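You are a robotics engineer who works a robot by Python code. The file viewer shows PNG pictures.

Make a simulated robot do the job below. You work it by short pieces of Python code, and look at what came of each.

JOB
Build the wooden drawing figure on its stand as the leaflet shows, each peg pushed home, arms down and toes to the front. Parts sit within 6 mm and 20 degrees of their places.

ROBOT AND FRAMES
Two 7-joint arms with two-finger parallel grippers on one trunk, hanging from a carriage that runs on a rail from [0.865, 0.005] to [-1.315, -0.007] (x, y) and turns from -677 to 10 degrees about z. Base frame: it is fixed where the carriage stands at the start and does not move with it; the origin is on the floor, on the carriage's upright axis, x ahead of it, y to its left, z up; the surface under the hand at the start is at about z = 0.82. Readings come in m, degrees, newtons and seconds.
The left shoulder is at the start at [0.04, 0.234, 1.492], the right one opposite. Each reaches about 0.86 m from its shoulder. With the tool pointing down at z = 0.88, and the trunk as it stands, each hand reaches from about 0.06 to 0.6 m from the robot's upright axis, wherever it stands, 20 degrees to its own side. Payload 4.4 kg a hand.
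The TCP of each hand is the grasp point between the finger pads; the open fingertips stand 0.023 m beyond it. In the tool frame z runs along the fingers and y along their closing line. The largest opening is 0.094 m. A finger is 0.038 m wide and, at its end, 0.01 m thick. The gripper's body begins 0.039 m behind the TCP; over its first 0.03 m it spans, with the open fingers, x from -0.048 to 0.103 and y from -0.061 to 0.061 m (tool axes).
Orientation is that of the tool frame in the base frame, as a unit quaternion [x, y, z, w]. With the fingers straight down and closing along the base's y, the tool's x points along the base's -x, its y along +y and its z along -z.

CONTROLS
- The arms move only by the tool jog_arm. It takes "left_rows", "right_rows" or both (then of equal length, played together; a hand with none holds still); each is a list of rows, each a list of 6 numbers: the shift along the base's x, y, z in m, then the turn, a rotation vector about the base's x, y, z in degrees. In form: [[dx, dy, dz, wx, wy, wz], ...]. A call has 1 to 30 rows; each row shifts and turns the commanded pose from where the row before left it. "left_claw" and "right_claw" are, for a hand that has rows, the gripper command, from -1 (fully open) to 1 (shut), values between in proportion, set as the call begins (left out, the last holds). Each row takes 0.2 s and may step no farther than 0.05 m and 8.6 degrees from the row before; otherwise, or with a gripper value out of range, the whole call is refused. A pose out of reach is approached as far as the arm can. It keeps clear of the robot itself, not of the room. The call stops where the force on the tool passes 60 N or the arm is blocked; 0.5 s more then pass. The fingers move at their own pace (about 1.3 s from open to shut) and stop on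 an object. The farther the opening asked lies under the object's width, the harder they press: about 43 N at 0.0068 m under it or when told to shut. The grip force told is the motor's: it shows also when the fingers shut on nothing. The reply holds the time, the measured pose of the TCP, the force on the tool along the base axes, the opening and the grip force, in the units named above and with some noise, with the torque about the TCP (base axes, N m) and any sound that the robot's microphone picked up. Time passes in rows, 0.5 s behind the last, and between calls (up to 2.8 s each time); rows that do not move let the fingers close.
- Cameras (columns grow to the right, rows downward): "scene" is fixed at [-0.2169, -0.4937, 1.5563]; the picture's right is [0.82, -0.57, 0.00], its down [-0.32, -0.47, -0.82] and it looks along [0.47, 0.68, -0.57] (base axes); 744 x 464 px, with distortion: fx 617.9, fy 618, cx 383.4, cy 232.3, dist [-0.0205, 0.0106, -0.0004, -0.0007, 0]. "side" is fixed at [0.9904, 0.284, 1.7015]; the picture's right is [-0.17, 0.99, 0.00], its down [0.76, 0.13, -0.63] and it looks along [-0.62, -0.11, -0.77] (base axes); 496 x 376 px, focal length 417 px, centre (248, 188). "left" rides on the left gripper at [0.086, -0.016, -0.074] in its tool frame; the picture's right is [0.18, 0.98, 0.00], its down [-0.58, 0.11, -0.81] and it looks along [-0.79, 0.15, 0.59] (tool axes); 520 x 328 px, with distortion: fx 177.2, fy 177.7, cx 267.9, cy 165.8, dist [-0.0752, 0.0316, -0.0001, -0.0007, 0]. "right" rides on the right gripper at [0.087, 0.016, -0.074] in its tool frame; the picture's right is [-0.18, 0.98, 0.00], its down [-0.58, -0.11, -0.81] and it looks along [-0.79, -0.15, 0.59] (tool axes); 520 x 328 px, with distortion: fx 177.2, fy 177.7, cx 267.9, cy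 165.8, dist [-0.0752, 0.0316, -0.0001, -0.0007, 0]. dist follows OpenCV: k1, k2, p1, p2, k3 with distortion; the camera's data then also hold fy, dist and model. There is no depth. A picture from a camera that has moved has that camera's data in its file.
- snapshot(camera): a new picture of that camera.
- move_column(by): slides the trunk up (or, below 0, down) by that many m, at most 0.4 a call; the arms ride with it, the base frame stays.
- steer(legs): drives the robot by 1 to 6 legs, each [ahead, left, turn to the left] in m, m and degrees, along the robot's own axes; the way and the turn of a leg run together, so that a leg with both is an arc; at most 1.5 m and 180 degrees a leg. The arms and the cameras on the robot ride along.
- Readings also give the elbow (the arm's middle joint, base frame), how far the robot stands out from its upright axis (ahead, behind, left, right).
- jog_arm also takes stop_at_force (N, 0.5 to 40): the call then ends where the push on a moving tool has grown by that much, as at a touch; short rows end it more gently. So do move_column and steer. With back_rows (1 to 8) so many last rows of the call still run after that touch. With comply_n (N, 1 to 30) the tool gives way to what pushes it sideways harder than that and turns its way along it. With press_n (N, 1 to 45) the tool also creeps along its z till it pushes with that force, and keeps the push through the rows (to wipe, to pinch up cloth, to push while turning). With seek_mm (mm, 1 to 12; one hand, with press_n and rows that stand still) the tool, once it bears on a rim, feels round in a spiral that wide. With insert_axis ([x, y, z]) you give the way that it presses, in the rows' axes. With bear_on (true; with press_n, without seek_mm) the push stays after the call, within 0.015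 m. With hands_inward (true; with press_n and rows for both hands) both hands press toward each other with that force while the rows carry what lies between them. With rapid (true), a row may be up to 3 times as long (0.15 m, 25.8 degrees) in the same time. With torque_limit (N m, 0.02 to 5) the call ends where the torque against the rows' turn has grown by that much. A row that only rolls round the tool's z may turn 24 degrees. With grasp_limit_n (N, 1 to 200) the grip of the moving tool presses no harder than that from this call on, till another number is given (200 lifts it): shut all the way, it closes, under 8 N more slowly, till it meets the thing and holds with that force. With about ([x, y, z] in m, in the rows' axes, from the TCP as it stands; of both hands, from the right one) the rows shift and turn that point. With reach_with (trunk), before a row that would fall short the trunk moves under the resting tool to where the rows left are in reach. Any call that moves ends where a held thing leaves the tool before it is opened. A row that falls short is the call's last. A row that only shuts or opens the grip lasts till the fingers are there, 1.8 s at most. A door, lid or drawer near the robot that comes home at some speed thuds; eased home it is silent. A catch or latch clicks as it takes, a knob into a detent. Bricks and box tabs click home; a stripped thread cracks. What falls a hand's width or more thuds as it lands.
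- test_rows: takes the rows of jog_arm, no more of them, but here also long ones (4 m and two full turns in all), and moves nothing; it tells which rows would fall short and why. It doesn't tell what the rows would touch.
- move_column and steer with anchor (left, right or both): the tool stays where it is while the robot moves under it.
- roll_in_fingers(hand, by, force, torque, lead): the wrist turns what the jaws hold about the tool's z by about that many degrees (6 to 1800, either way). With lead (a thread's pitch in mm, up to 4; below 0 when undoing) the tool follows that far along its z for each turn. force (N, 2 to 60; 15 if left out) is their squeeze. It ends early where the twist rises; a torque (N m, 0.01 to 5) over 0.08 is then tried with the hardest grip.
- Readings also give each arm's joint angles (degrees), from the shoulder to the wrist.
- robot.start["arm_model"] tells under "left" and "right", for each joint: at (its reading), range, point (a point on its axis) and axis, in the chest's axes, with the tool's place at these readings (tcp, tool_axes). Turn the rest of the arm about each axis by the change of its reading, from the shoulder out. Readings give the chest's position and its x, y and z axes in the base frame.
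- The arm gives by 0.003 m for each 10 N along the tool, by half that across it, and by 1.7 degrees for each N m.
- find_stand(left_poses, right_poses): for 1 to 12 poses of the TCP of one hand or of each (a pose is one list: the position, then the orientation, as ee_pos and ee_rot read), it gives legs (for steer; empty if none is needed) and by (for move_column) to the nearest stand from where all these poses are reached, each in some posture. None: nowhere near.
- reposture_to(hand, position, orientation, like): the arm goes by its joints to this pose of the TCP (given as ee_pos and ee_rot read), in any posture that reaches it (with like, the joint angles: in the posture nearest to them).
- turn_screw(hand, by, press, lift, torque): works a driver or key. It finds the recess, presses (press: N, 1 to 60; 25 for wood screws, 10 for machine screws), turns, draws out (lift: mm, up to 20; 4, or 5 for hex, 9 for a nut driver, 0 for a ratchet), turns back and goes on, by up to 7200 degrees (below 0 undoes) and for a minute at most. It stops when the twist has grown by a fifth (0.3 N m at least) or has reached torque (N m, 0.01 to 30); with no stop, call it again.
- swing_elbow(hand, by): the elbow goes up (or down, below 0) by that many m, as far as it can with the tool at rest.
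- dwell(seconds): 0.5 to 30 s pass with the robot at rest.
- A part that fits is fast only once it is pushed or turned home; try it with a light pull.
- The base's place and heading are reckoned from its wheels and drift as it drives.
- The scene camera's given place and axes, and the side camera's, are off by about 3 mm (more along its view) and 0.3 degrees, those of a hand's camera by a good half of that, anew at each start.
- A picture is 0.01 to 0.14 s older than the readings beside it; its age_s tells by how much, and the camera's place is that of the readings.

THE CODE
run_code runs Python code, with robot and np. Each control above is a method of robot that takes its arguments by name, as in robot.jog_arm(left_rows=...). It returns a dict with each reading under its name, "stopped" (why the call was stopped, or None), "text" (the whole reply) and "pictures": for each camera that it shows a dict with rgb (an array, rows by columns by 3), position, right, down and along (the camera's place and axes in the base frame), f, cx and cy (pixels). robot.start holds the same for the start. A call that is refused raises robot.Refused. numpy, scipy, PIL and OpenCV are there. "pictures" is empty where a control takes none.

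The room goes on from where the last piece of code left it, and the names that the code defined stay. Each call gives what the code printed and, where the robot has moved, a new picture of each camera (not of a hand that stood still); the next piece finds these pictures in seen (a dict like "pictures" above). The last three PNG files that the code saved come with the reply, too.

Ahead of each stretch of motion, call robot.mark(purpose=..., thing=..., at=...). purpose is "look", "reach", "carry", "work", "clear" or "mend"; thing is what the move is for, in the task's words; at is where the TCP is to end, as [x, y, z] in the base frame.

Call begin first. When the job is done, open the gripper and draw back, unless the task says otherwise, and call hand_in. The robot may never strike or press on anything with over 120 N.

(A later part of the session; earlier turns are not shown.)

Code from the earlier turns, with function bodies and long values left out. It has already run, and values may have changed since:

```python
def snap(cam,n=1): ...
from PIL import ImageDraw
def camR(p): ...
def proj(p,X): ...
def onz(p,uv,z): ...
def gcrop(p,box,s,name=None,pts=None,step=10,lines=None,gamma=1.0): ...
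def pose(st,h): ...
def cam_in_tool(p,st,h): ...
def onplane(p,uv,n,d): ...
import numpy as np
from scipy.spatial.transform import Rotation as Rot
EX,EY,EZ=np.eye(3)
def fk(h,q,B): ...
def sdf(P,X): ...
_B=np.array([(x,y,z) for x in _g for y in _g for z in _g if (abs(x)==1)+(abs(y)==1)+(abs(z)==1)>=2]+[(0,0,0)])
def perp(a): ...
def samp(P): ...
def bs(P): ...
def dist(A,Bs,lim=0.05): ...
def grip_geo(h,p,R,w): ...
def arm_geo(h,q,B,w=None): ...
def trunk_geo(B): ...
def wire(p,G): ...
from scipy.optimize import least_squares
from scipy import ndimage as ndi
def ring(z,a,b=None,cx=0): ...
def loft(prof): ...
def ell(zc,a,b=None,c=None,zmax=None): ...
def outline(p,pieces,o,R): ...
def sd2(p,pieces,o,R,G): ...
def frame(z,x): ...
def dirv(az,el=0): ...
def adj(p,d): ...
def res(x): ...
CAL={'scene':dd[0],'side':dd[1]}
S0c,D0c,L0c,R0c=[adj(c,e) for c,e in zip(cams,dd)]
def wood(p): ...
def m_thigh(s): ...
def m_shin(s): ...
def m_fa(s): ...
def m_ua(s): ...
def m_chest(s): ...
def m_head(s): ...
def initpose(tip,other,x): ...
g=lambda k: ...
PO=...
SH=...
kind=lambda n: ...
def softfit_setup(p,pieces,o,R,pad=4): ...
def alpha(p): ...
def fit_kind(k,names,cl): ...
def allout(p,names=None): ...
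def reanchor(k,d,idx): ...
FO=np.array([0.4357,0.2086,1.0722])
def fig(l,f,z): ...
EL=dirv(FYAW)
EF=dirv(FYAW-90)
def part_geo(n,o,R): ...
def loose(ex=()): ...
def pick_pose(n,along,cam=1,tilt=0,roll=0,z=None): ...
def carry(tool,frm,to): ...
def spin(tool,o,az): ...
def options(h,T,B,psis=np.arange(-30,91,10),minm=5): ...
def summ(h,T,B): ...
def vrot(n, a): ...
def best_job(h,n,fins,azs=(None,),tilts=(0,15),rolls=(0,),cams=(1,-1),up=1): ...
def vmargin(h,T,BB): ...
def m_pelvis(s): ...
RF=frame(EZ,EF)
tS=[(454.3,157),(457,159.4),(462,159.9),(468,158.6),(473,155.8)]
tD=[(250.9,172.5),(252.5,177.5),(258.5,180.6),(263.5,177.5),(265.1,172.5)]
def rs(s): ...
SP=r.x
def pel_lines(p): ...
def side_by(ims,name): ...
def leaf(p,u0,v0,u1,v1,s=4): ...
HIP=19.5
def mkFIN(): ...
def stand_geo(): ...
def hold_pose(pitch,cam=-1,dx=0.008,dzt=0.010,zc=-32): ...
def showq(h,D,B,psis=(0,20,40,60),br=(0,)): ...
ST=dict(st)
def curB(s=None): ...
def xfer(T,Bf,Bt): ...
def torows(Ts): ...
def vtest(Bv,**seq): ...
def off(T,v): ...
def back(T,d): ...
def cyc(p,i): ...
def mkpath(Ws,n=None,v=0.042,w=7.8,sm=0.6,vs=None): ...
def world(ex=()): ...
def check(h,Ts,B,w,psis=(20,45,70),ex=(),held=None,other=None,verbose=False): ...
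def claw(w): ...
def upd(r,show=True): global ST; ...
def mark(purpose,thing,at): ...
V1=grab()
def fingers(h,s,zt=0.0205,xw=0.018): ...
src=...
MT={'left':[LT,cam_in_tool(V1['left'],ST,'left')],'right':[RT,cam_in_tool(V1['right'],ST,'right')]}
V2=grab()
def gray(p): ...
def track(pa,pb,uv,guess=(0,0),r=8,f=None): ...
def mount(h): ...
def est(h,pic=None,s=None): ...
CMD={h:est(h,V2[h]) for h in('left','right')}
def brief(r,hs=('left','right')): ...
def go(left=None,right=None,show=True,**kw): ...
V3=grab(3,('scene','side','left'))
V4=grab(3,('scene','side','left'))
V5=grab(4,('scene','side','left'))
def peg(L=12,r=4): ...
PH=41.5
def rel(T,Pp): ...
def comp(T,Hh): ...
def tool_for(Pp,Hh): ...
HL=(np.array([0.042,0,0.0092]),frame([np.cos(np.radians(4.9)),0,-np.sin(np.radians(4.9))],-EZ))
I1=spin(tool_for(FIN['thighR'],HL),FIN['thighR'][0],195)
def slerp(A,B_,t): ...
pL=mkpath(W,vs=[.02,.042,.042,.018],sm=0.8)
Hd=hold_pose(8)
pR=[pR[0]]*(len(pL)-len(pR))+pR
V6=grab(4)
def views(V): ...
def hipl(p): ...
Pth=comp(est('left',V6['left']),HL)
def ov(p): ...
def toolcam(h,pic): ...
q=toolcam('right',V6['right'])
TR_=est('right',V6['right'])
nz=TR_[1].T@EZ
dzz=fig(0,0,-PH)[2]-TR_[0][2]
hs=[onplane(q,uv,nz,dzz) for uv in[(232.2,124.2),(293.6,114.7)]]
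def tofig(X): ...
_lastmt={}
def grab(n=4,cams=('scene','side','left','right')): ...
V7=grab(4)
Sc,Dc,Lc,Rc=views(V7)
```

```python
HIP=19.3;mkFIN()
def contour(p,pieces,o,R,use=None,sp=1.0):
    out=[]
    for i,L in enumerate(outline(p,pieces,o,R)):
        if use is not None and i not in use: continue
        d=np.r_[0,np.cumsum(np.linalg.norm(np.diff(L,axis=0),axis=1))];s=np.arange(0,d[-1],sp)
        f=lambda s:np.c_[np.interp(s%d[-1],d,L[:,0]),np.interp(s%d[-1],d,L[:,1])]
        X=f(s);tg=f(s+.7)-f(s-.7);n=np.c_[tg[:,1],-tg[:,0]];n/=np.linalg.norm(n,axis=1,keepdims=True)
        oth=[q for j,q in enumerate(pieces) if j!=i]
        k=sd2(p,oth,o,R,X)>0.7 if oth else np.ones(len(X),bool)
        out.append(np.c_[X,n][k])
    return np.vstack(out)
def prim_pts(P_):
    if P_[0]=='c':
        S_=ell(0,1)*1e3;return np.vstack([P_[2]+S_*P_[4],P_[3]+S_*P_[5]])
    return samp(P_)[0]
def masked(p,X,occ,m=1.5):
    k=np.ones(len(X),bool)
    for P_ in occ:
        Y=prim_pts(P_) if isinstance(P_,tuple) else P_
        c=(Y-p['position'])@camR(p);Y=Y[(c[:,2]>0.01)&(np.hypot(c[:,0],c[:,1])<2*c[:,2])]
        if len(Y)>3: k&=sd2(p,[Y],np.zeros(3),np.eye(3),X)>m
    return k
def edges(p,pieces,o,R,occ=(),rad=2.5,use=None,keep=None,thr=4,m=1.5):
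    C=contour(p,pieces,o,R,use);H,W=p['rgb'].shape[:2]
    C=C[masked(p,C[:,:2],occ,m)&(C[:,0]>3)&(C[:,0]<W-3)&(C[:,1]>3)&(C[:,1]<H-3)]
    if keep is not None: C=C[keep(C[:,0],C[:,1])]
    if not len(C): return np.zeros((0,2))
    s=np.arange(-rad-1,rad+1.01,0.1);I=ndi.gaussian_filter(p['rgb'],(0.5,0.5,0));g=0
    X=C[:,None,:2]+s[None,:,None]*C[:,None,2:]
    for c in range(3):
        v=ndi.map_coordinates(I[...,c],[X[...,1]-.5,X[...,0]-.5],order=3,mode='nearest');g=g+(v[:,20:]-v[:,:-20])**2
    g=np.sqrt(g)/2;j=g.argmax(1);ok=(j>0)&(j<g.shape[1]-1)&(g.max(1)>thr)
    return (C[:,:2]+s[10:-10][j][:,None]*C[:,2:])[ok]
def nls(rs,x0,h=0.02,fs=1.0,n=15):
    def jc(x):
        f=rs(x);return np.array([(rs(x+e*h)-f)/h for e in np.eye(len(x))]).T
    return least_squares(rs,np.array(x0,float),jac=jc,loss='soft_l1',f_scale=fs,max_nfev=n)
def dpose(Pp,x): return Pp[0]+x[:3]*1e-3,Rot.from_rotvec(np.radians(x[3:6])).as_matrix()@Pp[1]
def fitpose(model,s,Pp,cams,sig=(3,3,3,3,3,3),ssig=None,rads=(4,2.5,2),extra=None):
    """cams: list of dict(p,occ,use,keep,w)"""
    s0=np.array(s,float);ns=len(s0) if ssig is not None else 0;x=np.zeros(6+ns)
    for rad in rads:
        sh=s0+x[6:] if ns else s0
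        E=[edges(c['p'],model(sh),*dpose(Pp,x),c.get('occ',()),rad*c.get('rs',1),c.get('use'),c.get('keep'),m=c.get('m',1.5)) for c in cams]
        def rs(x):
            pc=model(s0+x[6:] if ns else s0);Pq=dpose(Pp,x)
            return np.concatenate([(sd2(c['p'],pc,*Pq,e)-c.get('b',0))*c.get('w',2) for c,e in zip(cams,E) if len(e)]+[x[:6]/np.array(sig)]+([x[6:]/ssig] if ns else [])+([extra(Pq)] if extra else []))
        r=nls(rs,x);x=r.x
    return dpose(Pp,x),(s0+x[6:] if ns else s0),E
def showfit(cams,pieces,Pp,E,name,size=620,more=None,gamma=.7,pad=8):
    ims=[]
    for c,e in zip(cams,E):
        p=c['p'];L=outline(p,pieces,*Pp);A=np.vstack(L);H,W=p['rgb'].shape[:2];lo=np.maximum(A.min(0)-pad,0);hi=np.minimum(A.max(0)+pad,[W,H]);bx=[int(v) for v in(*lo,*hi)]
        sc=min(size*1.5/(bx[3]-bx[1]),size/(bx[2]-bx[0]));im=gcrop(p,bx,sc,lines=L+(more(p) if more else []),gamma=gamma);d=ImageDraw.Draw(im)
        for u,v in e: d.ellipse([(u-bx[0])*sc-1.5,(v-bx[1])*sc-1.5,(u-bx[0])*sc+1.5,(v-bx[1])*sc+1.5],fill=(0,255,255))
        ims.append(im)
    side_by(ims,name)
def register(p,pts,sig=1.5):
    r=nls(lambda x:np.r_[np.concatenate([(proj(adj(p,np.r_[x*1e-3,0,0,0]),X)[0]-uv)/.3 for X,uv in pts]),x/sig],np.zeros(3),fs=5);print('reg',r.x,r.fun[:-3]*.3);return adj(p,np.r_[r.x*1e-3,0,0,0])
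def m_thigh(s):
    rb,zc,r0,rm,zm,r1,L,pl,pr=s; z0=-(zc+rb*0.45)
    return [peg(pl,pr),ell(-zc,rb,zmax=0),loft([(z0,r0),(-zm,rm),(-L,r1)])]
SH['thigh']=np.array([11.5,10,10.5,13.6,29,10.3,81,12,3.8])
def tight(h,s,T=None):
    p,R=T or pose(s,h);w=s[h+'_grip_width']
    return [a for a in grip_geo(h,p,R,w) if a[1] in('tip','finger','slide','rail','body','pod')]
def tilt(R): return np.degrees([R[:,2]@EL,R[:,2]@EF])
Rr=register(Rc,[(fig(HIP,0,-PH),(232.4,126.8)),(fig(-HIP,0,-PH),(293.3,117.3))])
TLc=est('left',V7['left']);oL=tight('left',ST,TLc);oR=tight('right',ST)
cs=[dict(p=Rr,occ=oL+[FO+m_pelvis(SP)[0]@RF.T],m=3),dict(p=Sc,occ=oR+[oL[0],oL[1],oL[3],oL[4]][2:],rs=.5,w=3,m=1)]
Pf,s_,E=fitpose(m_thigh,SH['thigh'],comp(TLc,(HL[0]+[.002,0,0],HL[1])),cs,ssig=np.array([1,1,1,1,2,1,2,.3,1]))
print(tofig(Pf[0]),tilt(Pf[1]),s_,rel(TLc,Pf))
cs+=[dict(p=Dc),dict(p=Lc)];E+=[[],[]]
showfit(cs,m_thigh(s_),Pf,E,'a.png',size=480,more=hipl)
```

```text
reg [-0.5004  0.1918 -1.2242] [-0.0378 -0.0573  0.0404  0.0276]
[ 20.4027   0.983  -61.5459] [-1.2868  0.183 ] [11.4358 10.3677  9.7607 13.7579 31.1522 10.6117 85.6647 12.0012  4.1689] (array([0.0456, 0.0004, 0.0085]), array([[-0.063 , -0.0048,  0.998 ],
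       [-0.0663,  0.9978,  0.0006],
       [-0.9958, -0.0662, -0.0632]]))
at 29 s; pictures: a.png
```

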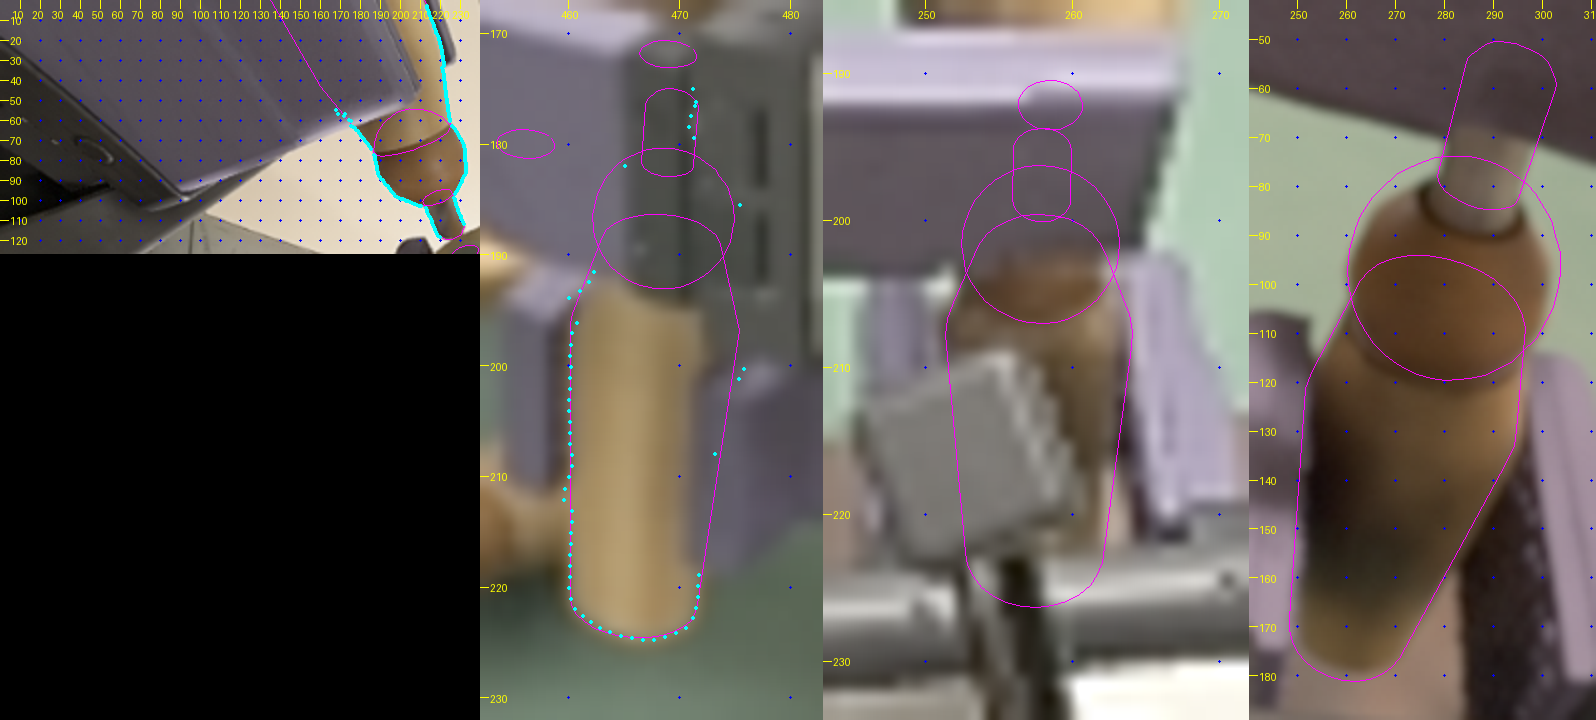

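```python
def fitmulti(model,s,ssig,Pp,cams,sig=(3,3,3,3,3,3),rads=(4,2.5,2)):
    s0=np.array(s,float);ns=len(s0);x=np.zeros(6+ns+3*len(cams));cs_=np.repeat([c.get('cs',1.2) for c in cams],3)
    cam=lambda x,i:adj(cams[i]['p'],np.r_[x[6+ns+3*i:9+ns+3*i]*1e-3,0,0,0])
    for rad in rads:
        E=[edges(cam(x,i),model(s0+x[6:6+ns]),*dpose(Pp,x),c.get('occ',()),rad*c.get('rs',1),c.get('use'),c.get('keep'),m=c.get('m',1.5)) for i,c in enumerate(cams)]
        def rs(x):
            sh=s0+x[6:6+ns];pc=model(sh);Pq=dpose(Pp,x)
            return np.concatenate([sd2(cam(x,i),pc,*Pq,e)*c.get('w',2) for i,(c,e) in enumerate(zip(cams,E)) if len(e)]+[c['ex'](cam(x,i),sh,Pq) for i,c in enumerate(cams) if 'ex' in c]+[x[:6]/np.array(sig),x[6:6+ns]/np.array(ssig),x[6+ns:]/cs_])
        x=nls(rs,x,fs=1.5).x
    print('cam shifts',np.round(x[6+ns:].reshape(-1,3),1).tolist())
    return dpose(Pp,x),s0+x[6:6+ns],E,[dict(p=cam(x,i)) for i in range(len(cams))]
S2,D2,_,_=views(V2)
cs=[dict(p=S0c,rs=.5,use=[1,2]),dict(p=D0c,rs=.5,use=[1,2]),dict(p=V1['left'],use=[1,2]),dict(p=V3['left'],rs=1.3,use=[1,2]),dict(p=V4['left'],rs=1.3,use=[1,2],ex=lambda p,s,Pq:np.r_[sd2(p,[peg(s[7],s[8])],*Pq,np.array([(282.3,76),(285,62),(292,55.3),(298,57),(302.2,64),(299.5,77),(291,90.3),(285,88)]))*4]),dict(p=R0c,use=[2])]
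Pf2,s2,E,cc=fitmulti(m_thigh,[11.5,10,10,13.6,30,10.5,82,12,4],[1,1,1,1,3,1,4,2,1],PO['thighA'],cs);print(s2,Pf2[0],Pf2[1][:,2])
showfit(cc[:5],m_thigh(s2),Pf2,E,'a.png',size=400)
rim=np.array([(215,132),(218,137.5),(230,140.5),(250,140.8),(270,138.5),(290,133),(305,125.5),(313.3,116)])
def expel(p,s,Pq):
    hs=Pq[0]+np.array([[0,s[11],-s[8]],[0,-s[11],-s[8]]])*1e-3@Pq[1].T
    return np.r_[sd2(p,[ring(-s[8],s[9],s[10])],*Pq,rim)*3,(proj(p,hs)-[(232.2,124.2),(293.6,114.7)]).ravel()*6]
cs=[dict(p=S0c,rs=.5,cs=.3,ex=lambda p,s,Pq:np.r_[(proj(p,Pq[0])[0]-(464.3,154.6))*8,sd2(p,[ring(0,s[0],s[1])],*Pq,np.array(tS))*3]),dict(p=D0c,rs=.5,cs=.3,ex=lambda p,s,Pq:np.r_[(proj(p,Pq[0])[0]-(257.9,171.9))*8,sd2(p,[ring(0,s[0],s[1])],*Pq,np.array(tD))*3]),dict(p=V2['right'],rs=.6),dict(p=V6['right'],ex=expel,keep=lambda u,v:(u>245)|(v<125))]
Pp2,sp2,E,cc=fitmulti(lambda s:m_pelvis(s[:11]),np.r_[SP,19.3],[2,2,4,2,2,4,2,2,4,2,2,1],(FO,RF),cs,sig=(2,2,2,.01,.01,.5));print(sp2,Pp2[0])
showfit(cc,m_pelvis(sp2[:11]),Pp2,E,'b.png',size=480)
```

```text
cam shifts [[0.6, 2.8, 2.6], [-1.2, -0.6, 2.1], [-1.0, -1.0, -3.1], [1.9, 0.6, -1.6], [2.4, -0.5, -1.6], [-2.2, 0.0, 0.7]]
[10.9292  9.1458 10.3744 13.9168 28.114  10.7506 78.1561 11.7718  3.7955] [0.5203 0.0721 0.8397] [-0.985  -0.1504  0.0845]
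cam shifts [[0.1, 0.0, 0.1], [-0.0, 0.0, 0.0], [0.8, -1.8, -2.0], [-1.2, 0.5, -0.4]]
[13.7862 21.7629 14.9143 16.3768 29.7805 33.8326 20.8631 33.9191 41.8773 19.2766 30.9551 19.142 ] [0.4358 0.2086 1.0719]
at 29 s; pictures: a.png, b.png
```

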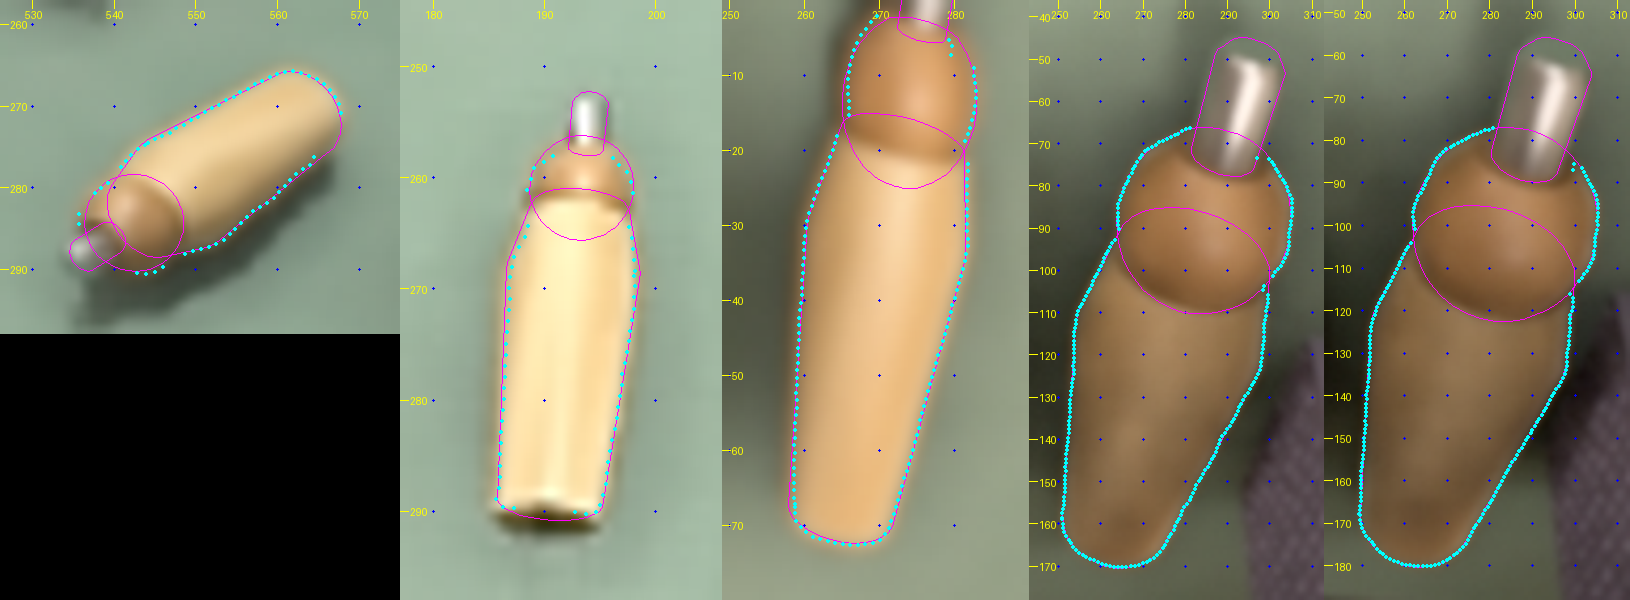

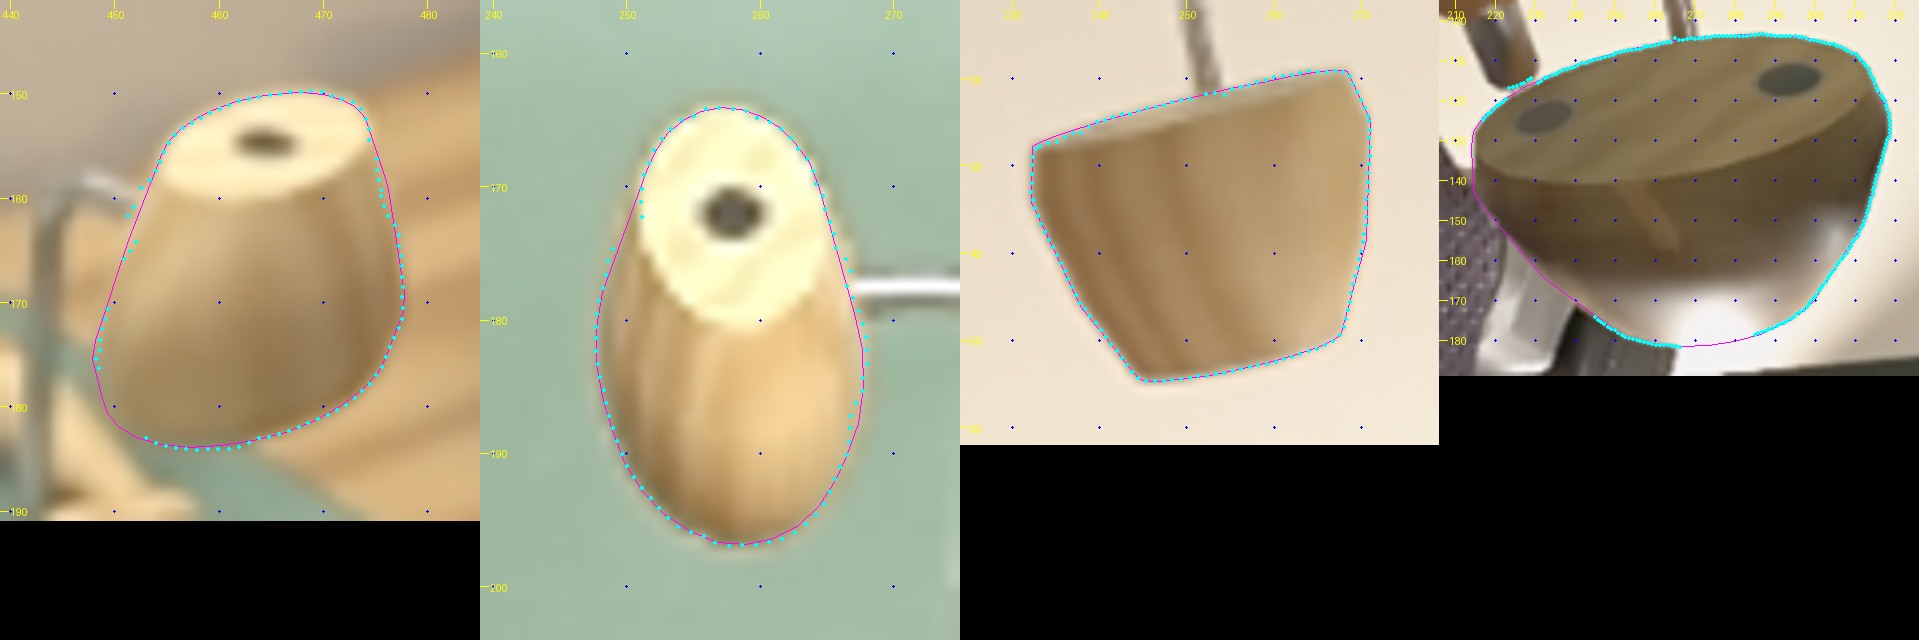

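```python
SP=sp2[:11].copy();HIP=19.15;PH=42;SP[8]=42;mkFIN()
SH['thigh']=np.array([11.4,9.7,10.3,14,29.5,10.8,81.5,12.3,4])
T=CMD['left'];T2=off(T,(-EL*39.5-EF*1.1+EZ*4)*1e-3)
p=mkpath([T,T2],v=.014)
check('left',p+[off(T2,[0,0,.018])],curB(),.027,psis=(50,),ex=['thighA'],other=arm_geo('right',ST['right_joint angles'],curB(),.0672))
mark('carry','thigh',T2[0]+[0,0,.016])
r=go(left=p)
V8=grab(4);Sc,Dc,Lc,Rc=views(V8)
side_by([gcrop(Sc,(425,140,505,240),8,gamma=.7),gcrop(Rc,(205,30,335,160),7,gamma=.6)],'a.png')
```

```text
left rows 6 max step 0.018 0.0 | grip (0.0112, 'body', 'pelvis', 6) | table (0.05, None, None, 0) | part (9,) | other (0.0095, 'cam', 'finger', 5) 
    arm {50: (0.0545, 'fore', 'tip', 5)}
t 30.8 stopped: None
  left [0.4278, 0.21, 0.9703] cmd [0.4293 0.2084 0.9696] dR [ 0.2  0.1 -0.2] F [-0.5, -0.1, -0.7] T [-0.01, 0.02, 0.01] w 0.0263 42.8 
      q [-25.1, 26.1, -45.5, 71.2, 66.3, -98.8, 33.2] E [0.4836, 0.3818, 1.2648] psi 51.0
  right [0.4363, 0.2003, 1.0491] cmd [0.4363 0.2002 1.0493] dR [ 0.   0.1 -0. ] F [-0.5, -5.5, 24.5] T [0.15, 0.11, 0.03] w 0.0672 42.7 
      q [-34.7, -0.3, -56.1, 71.5, 90.0, -40.0, -136.5] E [0.4146, -0.2032, 1.2706] psi 51.2
  right_still pressing with: 25 | left joints allow a turn about the tool's z of: [200.0, -150.0] | stands out: [0.257, 0.24, 0.463, 0.303] | chest position: [0.5743, 0.0032, 1.5902]
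at 31 s; pictures: scene, left, side, a.png
```

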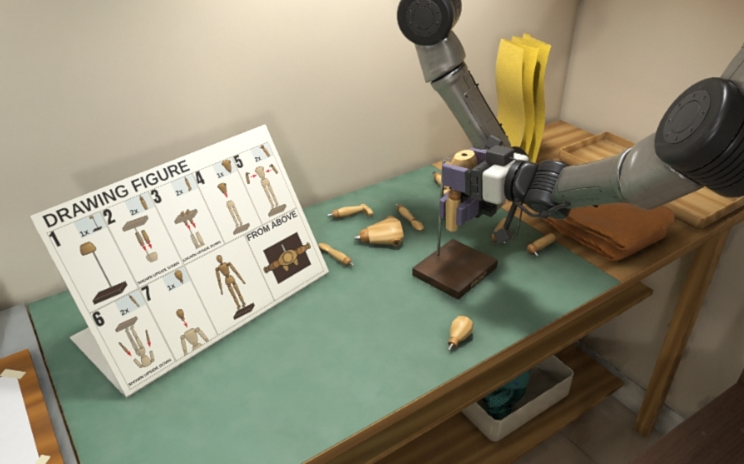

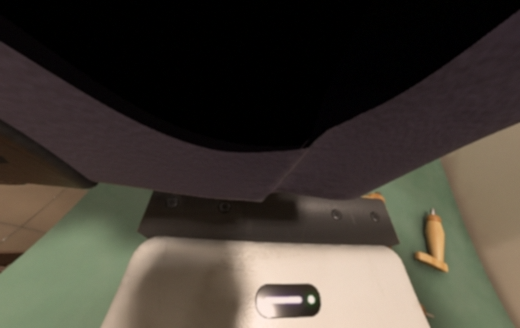

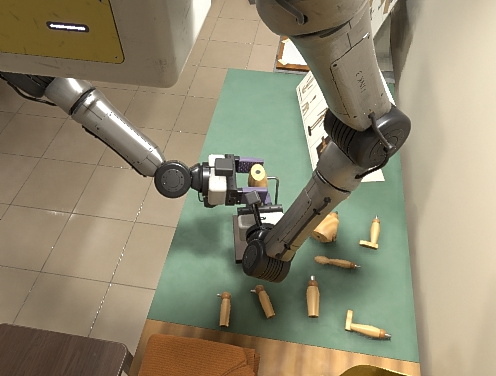

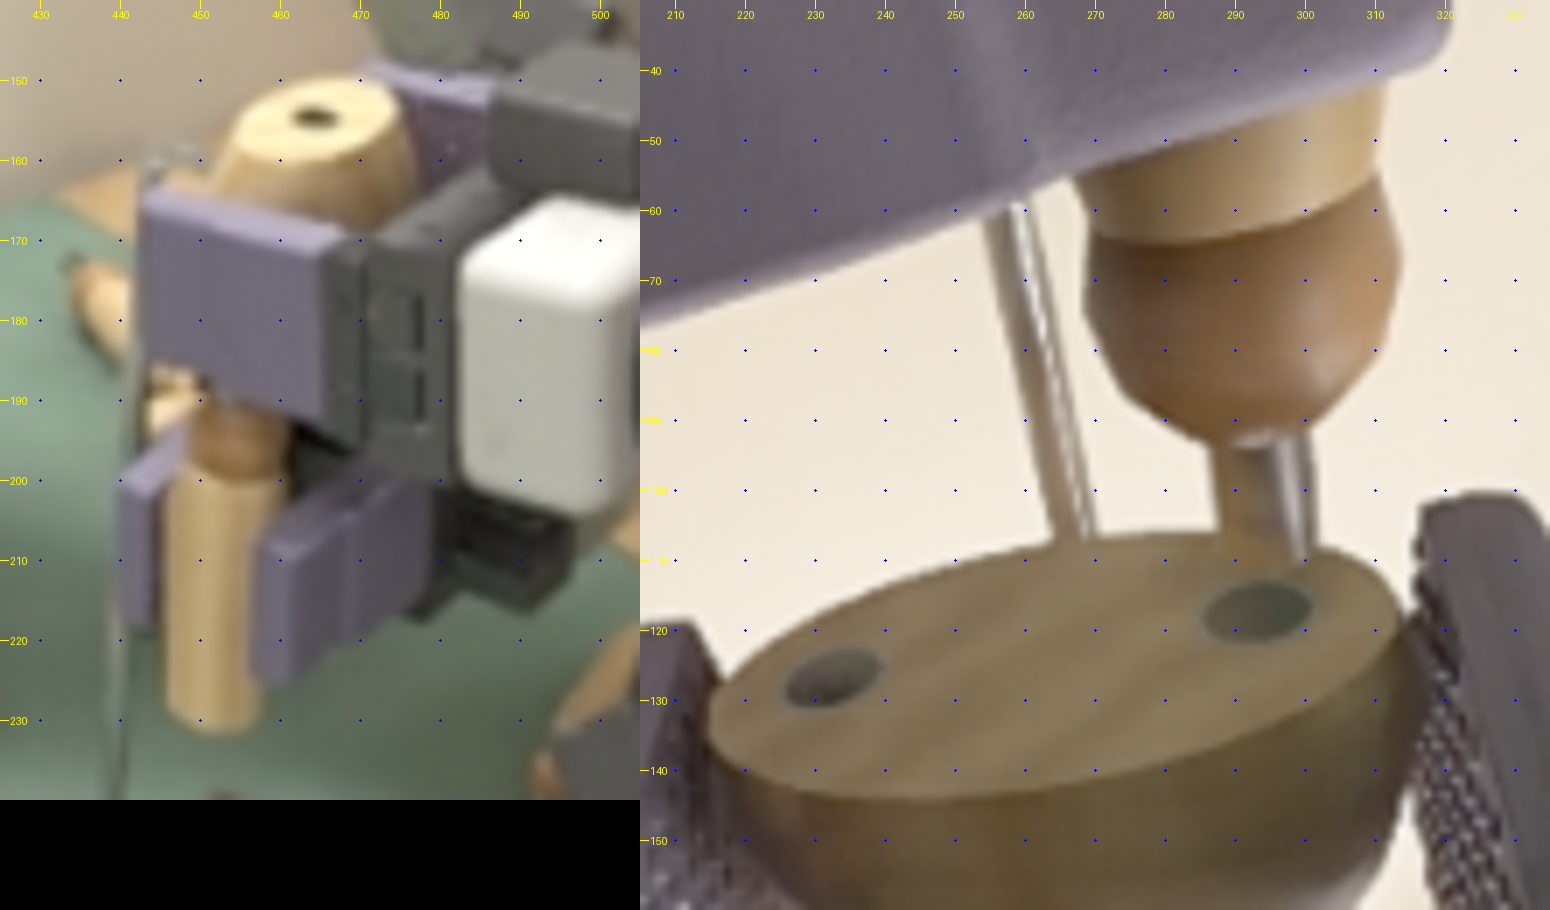

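```python
print(tofig(fk('right',ST['right_joint angles'],curB())['p']),tofig(pose(ST,'right')[0]),tofig(V8['left']['position']),tofig(est('left',V8['left'])[0]),tofig(fk('left',ST['left_joint angles'],curB())['p']),tofig(fk('left',V7['st']['left_joint angles'],curB())['p']))
print(dist(grip_geo('left',*CMD['left'],.027),grip_geo('right',*pose(ST,'right'),.0672)))
Rr=register(Rc,[(fig(HIP,0,-PH),(232.4,127.1)),(fig(-HIP,0,-PH),(293.2,117.6))])
TLc=est('left',V8['left']);oL=tight('left',ST,TLc);oR=tight('right',ST)
cs=[dict(p=Rr,keep=lambda u,v:(v>57-(u-266)*.3)&(v<106)),dict(p=Sc,rs=.5,w=4,keep=lambda u,v:((u<450)&(v>199))|(v>226.5)|((v>193)&(v<204)))]
Pf,s_,E=fitpose(m_thigh,SH['thigh'],comp(TLc,(HL[0]+[.002,0,0],HL[1])),cs,ssig=np.array([.3,.3,.3,.3,1,.3,1,.1,.1]))
print(tofig(Pf[0]),tofig(Pf[0]+Pf[1][:,2]*.0123),tilt(Pf[1]),s_,rel(TLc,Pf))
showfit(cs,m_thigh(s_),Pf,E,'a.png',size=600,more=hipl,pad=14)
```

```text
[  0.1893   8.0111 -22.6855] [ -1.4186   8.1998 -23.1   ] [59.4661 13.638  -8.3   ] [  -7.7506   -2.6586 -101.1307] [  -6.6416   -2.465  -101.3872] [  32.7615    0.0264 -105.0729]
(0.0112, 'cam', 'finger')
reg [-0.5995  0.7834 -1.3991] [-0.0092 -0.077   0.0116  0.0338]
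[-20.5571  -0.303  -59.6615] [-20.8176  -0.0051 -47.3679] [-1.2136  1.3875] [11.1601  9.4052  9.3919 13.9732 31.0591 10.532  82.9844 12.3     4.0659] (array([ 0.0424, -0.002 ,  0.0093]), array([[-0.0648,  0.0166,  0.9978],
       [-0.056 ,  0.9982, -0.0202],
       [-0.9963, -0.0572, -0.0637]]))
at 31 s; pictures: a.png
```

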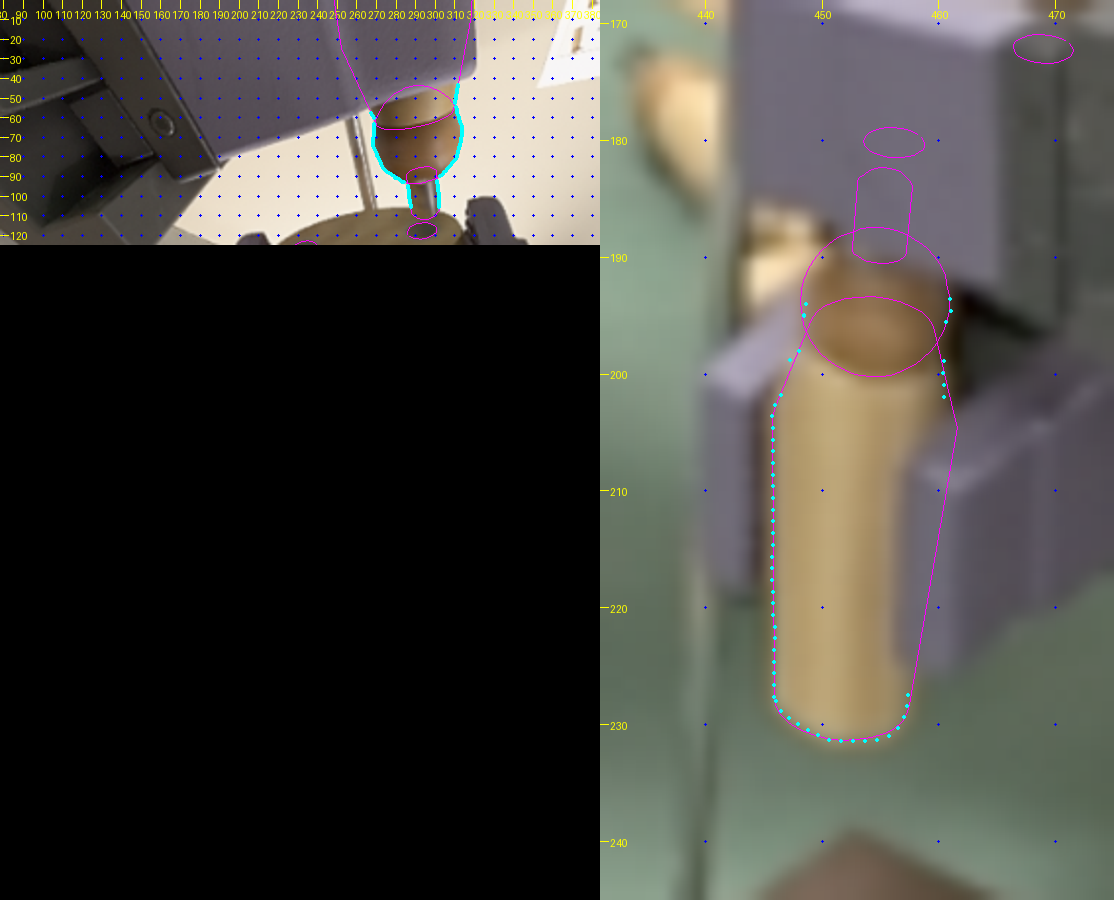

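```python
gl=grip_geo('left',*CMD['left'],.027);gr=grip_geo('right',*pose(ST,'right'),.0672)
for a in gl+gr:
    if a[1] in('cam','finger'): X=np.array([tofig(x) for x in samp(a)[0]]);print(a[1],X.min(0),X.max(0))
T=CMD['left'];d=(EL*1.5+EF*0.6)*1e-3
p=[T,off(T,d+EZ*.001)]+[off(T,d+EZ*z*1e-3) for z in(3,5,7,9,11,13,15,17,19)]
mark('work','thigh',p[-1][0])
r=go(left=p,stop_at_force=5)
V9=grab(3);Sc,Dc,Lc,Rc=views(V9)
side_by([gcrop(Sc,(425,140,505,240),8,gamma=.7),gcrop(Rc,(205,30,335,160),7,gamma=.6)],'a.png')
```

```text
finger [   8.3371  -21.1043 -101.2794] [   8.3371  -21.1043 -101.2794]
finger [   9.0518   17.8891 -101.2794] [   9.0518   17.8891 -101.2794]
cam [67.0491 13.3256 -5.9708] [67.0491 13.3256 -5.9708]
finger [-40.9455  23.2621 -21.1216] [-40.9455  23.2621 -21.1216]
finger [ 38.2531  22.9161 -21.4422] [ 38.2531  22.9161 -21.4422]
cam [ -17.3413   99.5816 -102.5534] [ -17.3413   99.5816 -102.5534]
t 33.5 stopped: stopped in row 10 (left hand): the force on the tool changed by as much as was asked; the commanded pose now lies on the row's line, as far along as the tool got
  left [0.4292, 0.2082, 0.9869] cmd [0.4292 0.2082 0.9869] dR [-0.1 -0.  -0. ] F [0.2, 0.3, -1.3] T [-0.13, 0.04, 0.04] w 0.0263 42.9 
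      q [-26.8, 27.9, -44.9, 76.4, 67.0, -99.9, 35.8] E [0.4802, 0.3935, 1.275] psi 51.2
  right [0.4363, 0.2003, 1.0491] cmd [0.4363 0.2002 1.0493] dR [-0.1  0.   0.1] F [0.4, -5.3, 24.5] T [0.11, 0.1, 0.0] w 0.0672 42.8 
      q [-34.7, -0.3, -56.1, 71.5, 90.0, -40.0, -136.6] E [0.4162, -0.2056, 1.2719] psi 51.2
  right_still pressing with: 25 | left joints allow a turn about the tool's z of: [210.0, -140.0] | stands out: [0.257, 0.24, 0.474, 0.303] | chest position: [0.5744, 0.0032, 1.5903] | heard: snap | stopped in row 10 (left hand): the force on the tool changed by as much as was asked; the commanded pose now lies on the row's line, as far along as the tool got
at 34 s; pictures: scene, left, side, a.png
```

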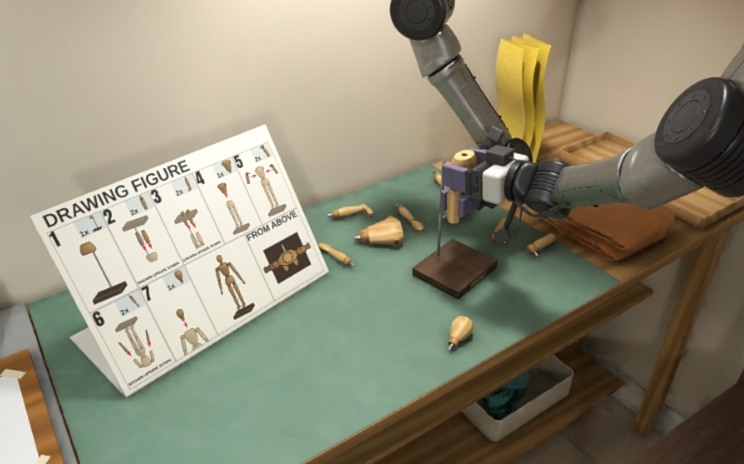

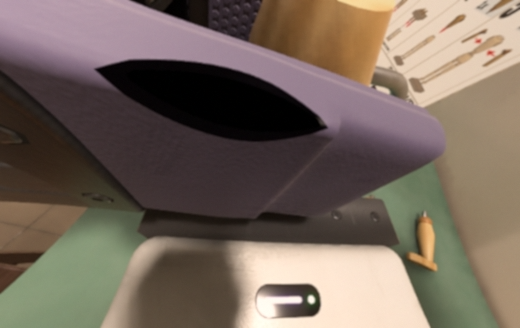

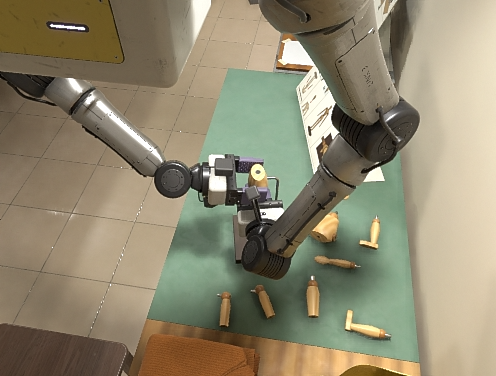

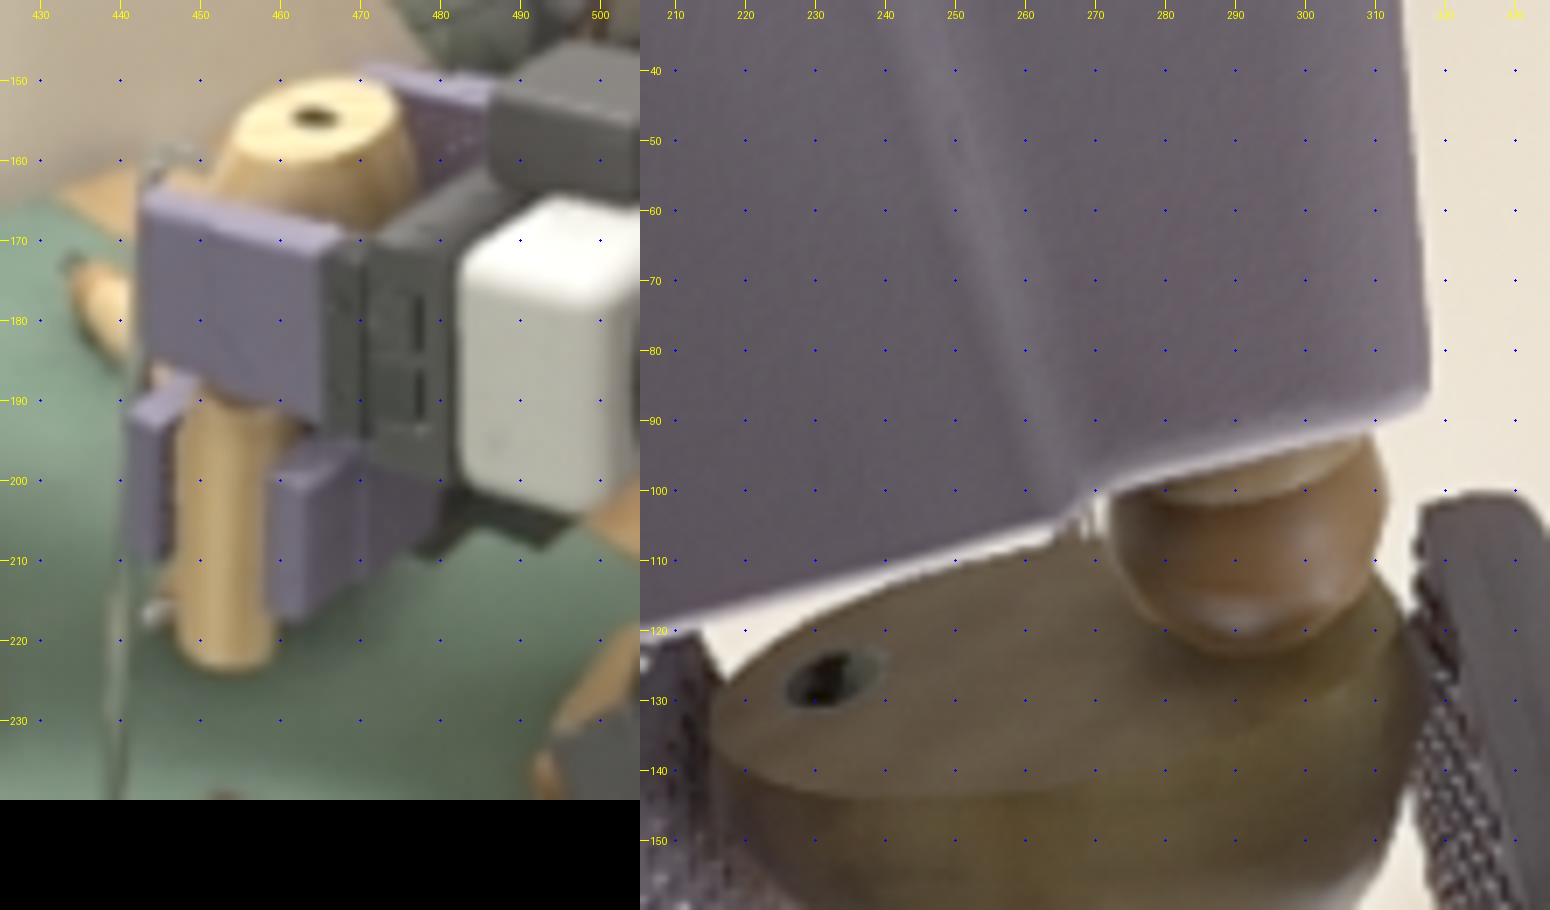

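```python
src=src.replace("(abs(x)==1)+(abs(y)==1)+(abs(z)==1)>=2","int(abs(x)==1)+int(abs(y)==1)+int(abs(z)==1)>=2");exec(src);print(len(_B),dist(grip_geo('left',*CMD['left'],.027),grip_geo('right',*pose(ST,'right'),.0672)))
def fkp(h): return fk(h,ST[h+'_joint angles'],curB())['p']
def press(h,ax,thing,N=12,n=2):
    mark('work',thing+' (press home)',CMD[h][0]);a=pose(ST,h)[0]
    r=go(**{h:[CMD[h]]*(n+1)},press_n=N,insert_axis=[float(x) for x in ax]);print('moved',(pose(ST,h)[0]-a)@ax*1e3);return r
def pull(h,ax,thing,N=2.5):
    T=CMD[h];mark('work',thing+' (light pull)',T[0]);a=pose(ST,h)[0]
    r=go(**{h:[off(T,-ax*d*1e-3) for d in(0,.5,1,1.5,2,2.5)]},stop_at_force=N);print('moved',(pose(ST,h)[0]-a)@ax*1e3);return r
r=press('left',EZ,'thigh')
Va=grab(2,('right',))
```

```text
93 (0.0033, 'cam', 'slide')
t 34.1 stopped: None
  left [0.4293, 0.2083, 0.9871] cmd [0.4293 0.2083 0.9871] dR [ 0. -0.  0.] F [-1.5, -1.2, -16.1] T [0.0, -0.13, 0.02] w 0.0263 42.7 
      q [-27.0, 28.1, -44.8, 77.0, 66.9, -99.6, 36.1] E [0.4766, 0.393, 1.2756] psi 51.2
  right [0.4363, 0.2003, 1.0491] cmd [0.4363 0.2002 1.0493] dR [0.1 0.  0. ] F [0.0, -3.8, 24.7] T [0.18, 0.11, 0.06] w 0.0672 42.8 
      q [-34.7, -0.3, -56.1, 71.5, 90.0, -40.0, -136.5] E [0.4134, -0.2019, 1.271] psi 51.2
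  left_mean force: [-0.57, -0.31, -7.07] | right_mean force: [-0.71, -5.04, 24.75] | right_still pressing with: 25 | left joints allow a turn about the tool's z of: [210.0, -140.0] | stands out: [0.257, 0.24, 0.475, 0.304] | chest position: [0.5743, 0.003, 1.5898]
moved 0.19999999999997797
at 34 s; pictures: scene, side
```

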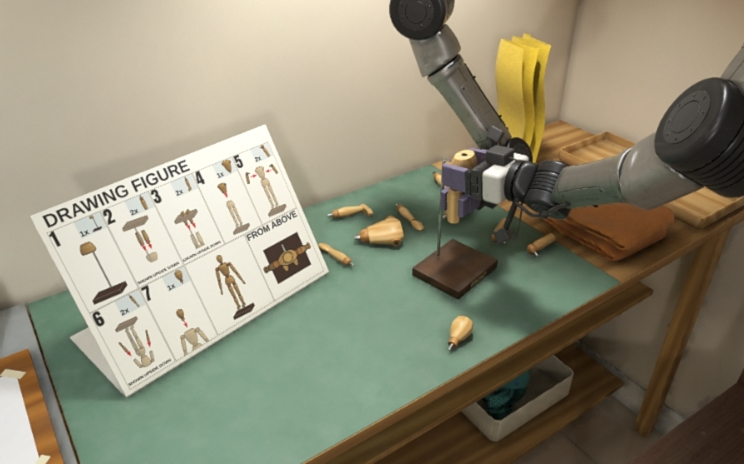

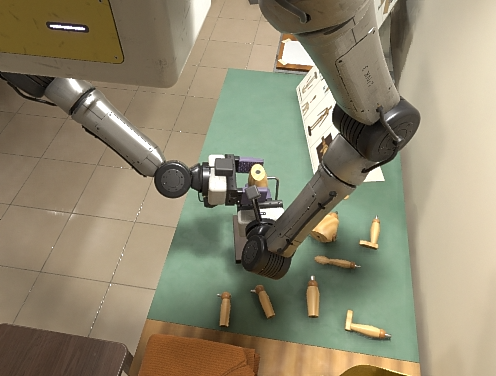

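```python
r=pull('left',EZ,'thigh')
```

```text
t 35.1 stopped: stopped in row 2 (left hand): the force on the tool changed by as much as was asked; the commanded pose now lies on the row's line, as far along as the tool got
  left [0.4289, 0.2081, 0.9871] cmd [0.4289 0.2081 0.9871] dR [ 0.   0.  -0.1] F [-0.2, -1.1, -1.4] T [0.0, -0.09, 0.02] w 0.0262 43.0 
      q [-26.9, 27.9, -44.9, 76.6, 67.0, -99.7, 35.9] E [0.4784, 0.3923, 1.2738] psi 51.2
  right [0.4363, 0.2004, 1.0491] cmd [0.4363 0.2002 1.0493] dR [-0.  -0.   0.2] F [-1.0, -4.3, 24.0] T [0.11, 0.05, -0.02] w 0.0672 42.7 
      q [-34.7, -0.4, -56.1, 71.4, 90.0, -40.0, -136.6] E [0.4163, -0.2034, 1.2708] psi 51.1
  right_still pressing with: 25 | left joints allow a turn about the tool's z of: [210.0, -140.0] | stands out: [0.257, 0.24, 0.474, 0.304] | chest position: [0.5743, 0.0031, 1.5904] | stopped in row 2 (left hand): the force on the tool changed by as much as was asked; the commanded pose now lies on the row's line, as far along as the tool got
moved 0.0
at 35 s; pictures: scene, side
```

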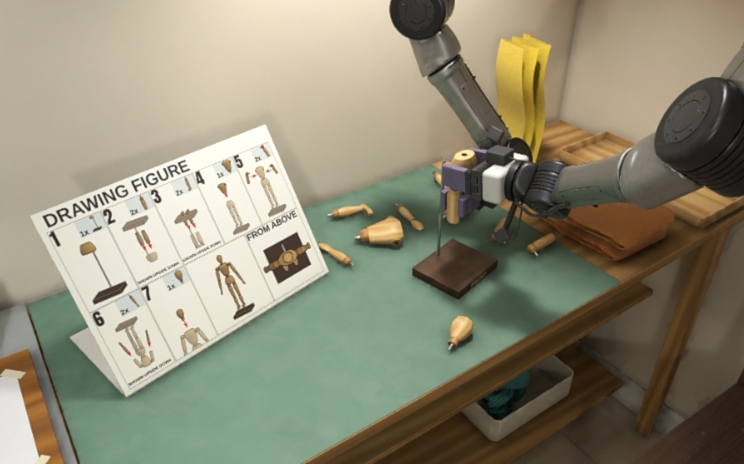

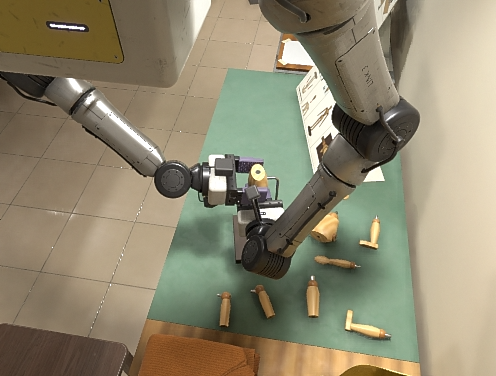

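```python
def pull(h,ax,thing,mm=0.8):
    T=CMD[h];mark('work',thing+' (light pull)',T[0]);a=pose(ST,h)[0];f0=np.array(ST[h+'_contact_force']);T2=off(T,-ax*mm*1e-3)
    r=go(**{h:[T,T2]});print('moved',(pose(ST,h)[0]-a)@ax*1e3,'force along',f0@ax,'->',np.array(ST[h+'_contact_force'])@ax);return r
r=pull('left',EZ,'thigh')
IN1=dict(ST)
```

```text
t 35.4 stopped: None
  left [0.429, 0.2081, 0.9871] cmd [0.4289 0.2081 0.9863] dR [0.1 0.  0.1] F [-1.5, -0.1, -6.3] T [-0.01, -0.09, 0.03] w 0.0262 43.0 
      q [-26.9, 28.0, -44.9, 76.7, 66.9, -99.7, 36.0] E [0.4784, 0.3923, 1.2738] psi 51.3
  right [0.4363, 0.2004, 1.0491] cmd [0.4363 0.2002 1.0493] dR [-0.1  0.   0.1] F [0.5, -4.5, 24.9] T [0.13, 0.11, 0.0] w 0.0672 42.9 
      q [-34.7, -0.3, -56.1, 71.5, 90.0, -40.0, -136.6] E [0.4135, -0.205, 1.2692] psi 51.2
  right_still pressing with: 25 | left joints allow a turn about the tool's z of: [210.0, -140.0] | stands out: [0.257, 0.24, 0.475, 0.304] | chest position: [0.5742, 0.0031, 1.5901]
moved 0.0 force along -1.4 -> -6.3
at 35 s; pictures: scene, side
```

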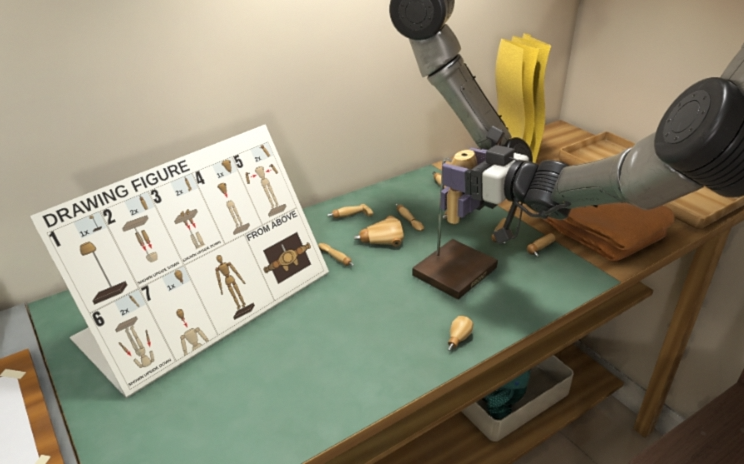

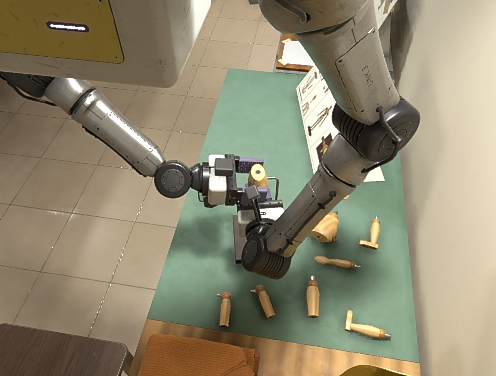

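```python
r=upd(robot.dwell(seconds=0.5),False);brief(r)
```

```text
t 35.9 stopped: None
  left [0.429, 0.2081, 0.9871] cmd [0.4289 0.2081 0.9863] dR [0.  0.1 0.1] F [-2.0, 1.2, -6.2] T [-0.05, -0.12, 0.05] w 0.0262 42.9 
      q [-26.9, 28.0, -44.9, 76.7, 66.9, -99.7, 36.0] E [0.4784, 0.3923, 1.2738] psi 51.3
  right [0.4363, 0.2004, 1.0491] cmd [0.4363 0.2002 1.0493] dR [-0.1  0.   0.1] F [-1.0, -5.0, 24.6] T [0.15, 0.07, -0.02] w 0.0672 43.1 
      q [-34.7, -0.3, -56.1, 71.5, 90.0, -40.0, -136.6] E [0.4135, -0.205, 1.2692] psi 51.2
  left_mean force: [-1.96, 0.25, -6.28] | right_mean force: [-0.18, -4.9, 23.51] | right_still pressing with: 25 | stands out: [0.257, 0.24, 0.475, 0.304] | chest position: [0.5742, 0.0032, 1.5901]
at 36 s; pictures: scene, side
```

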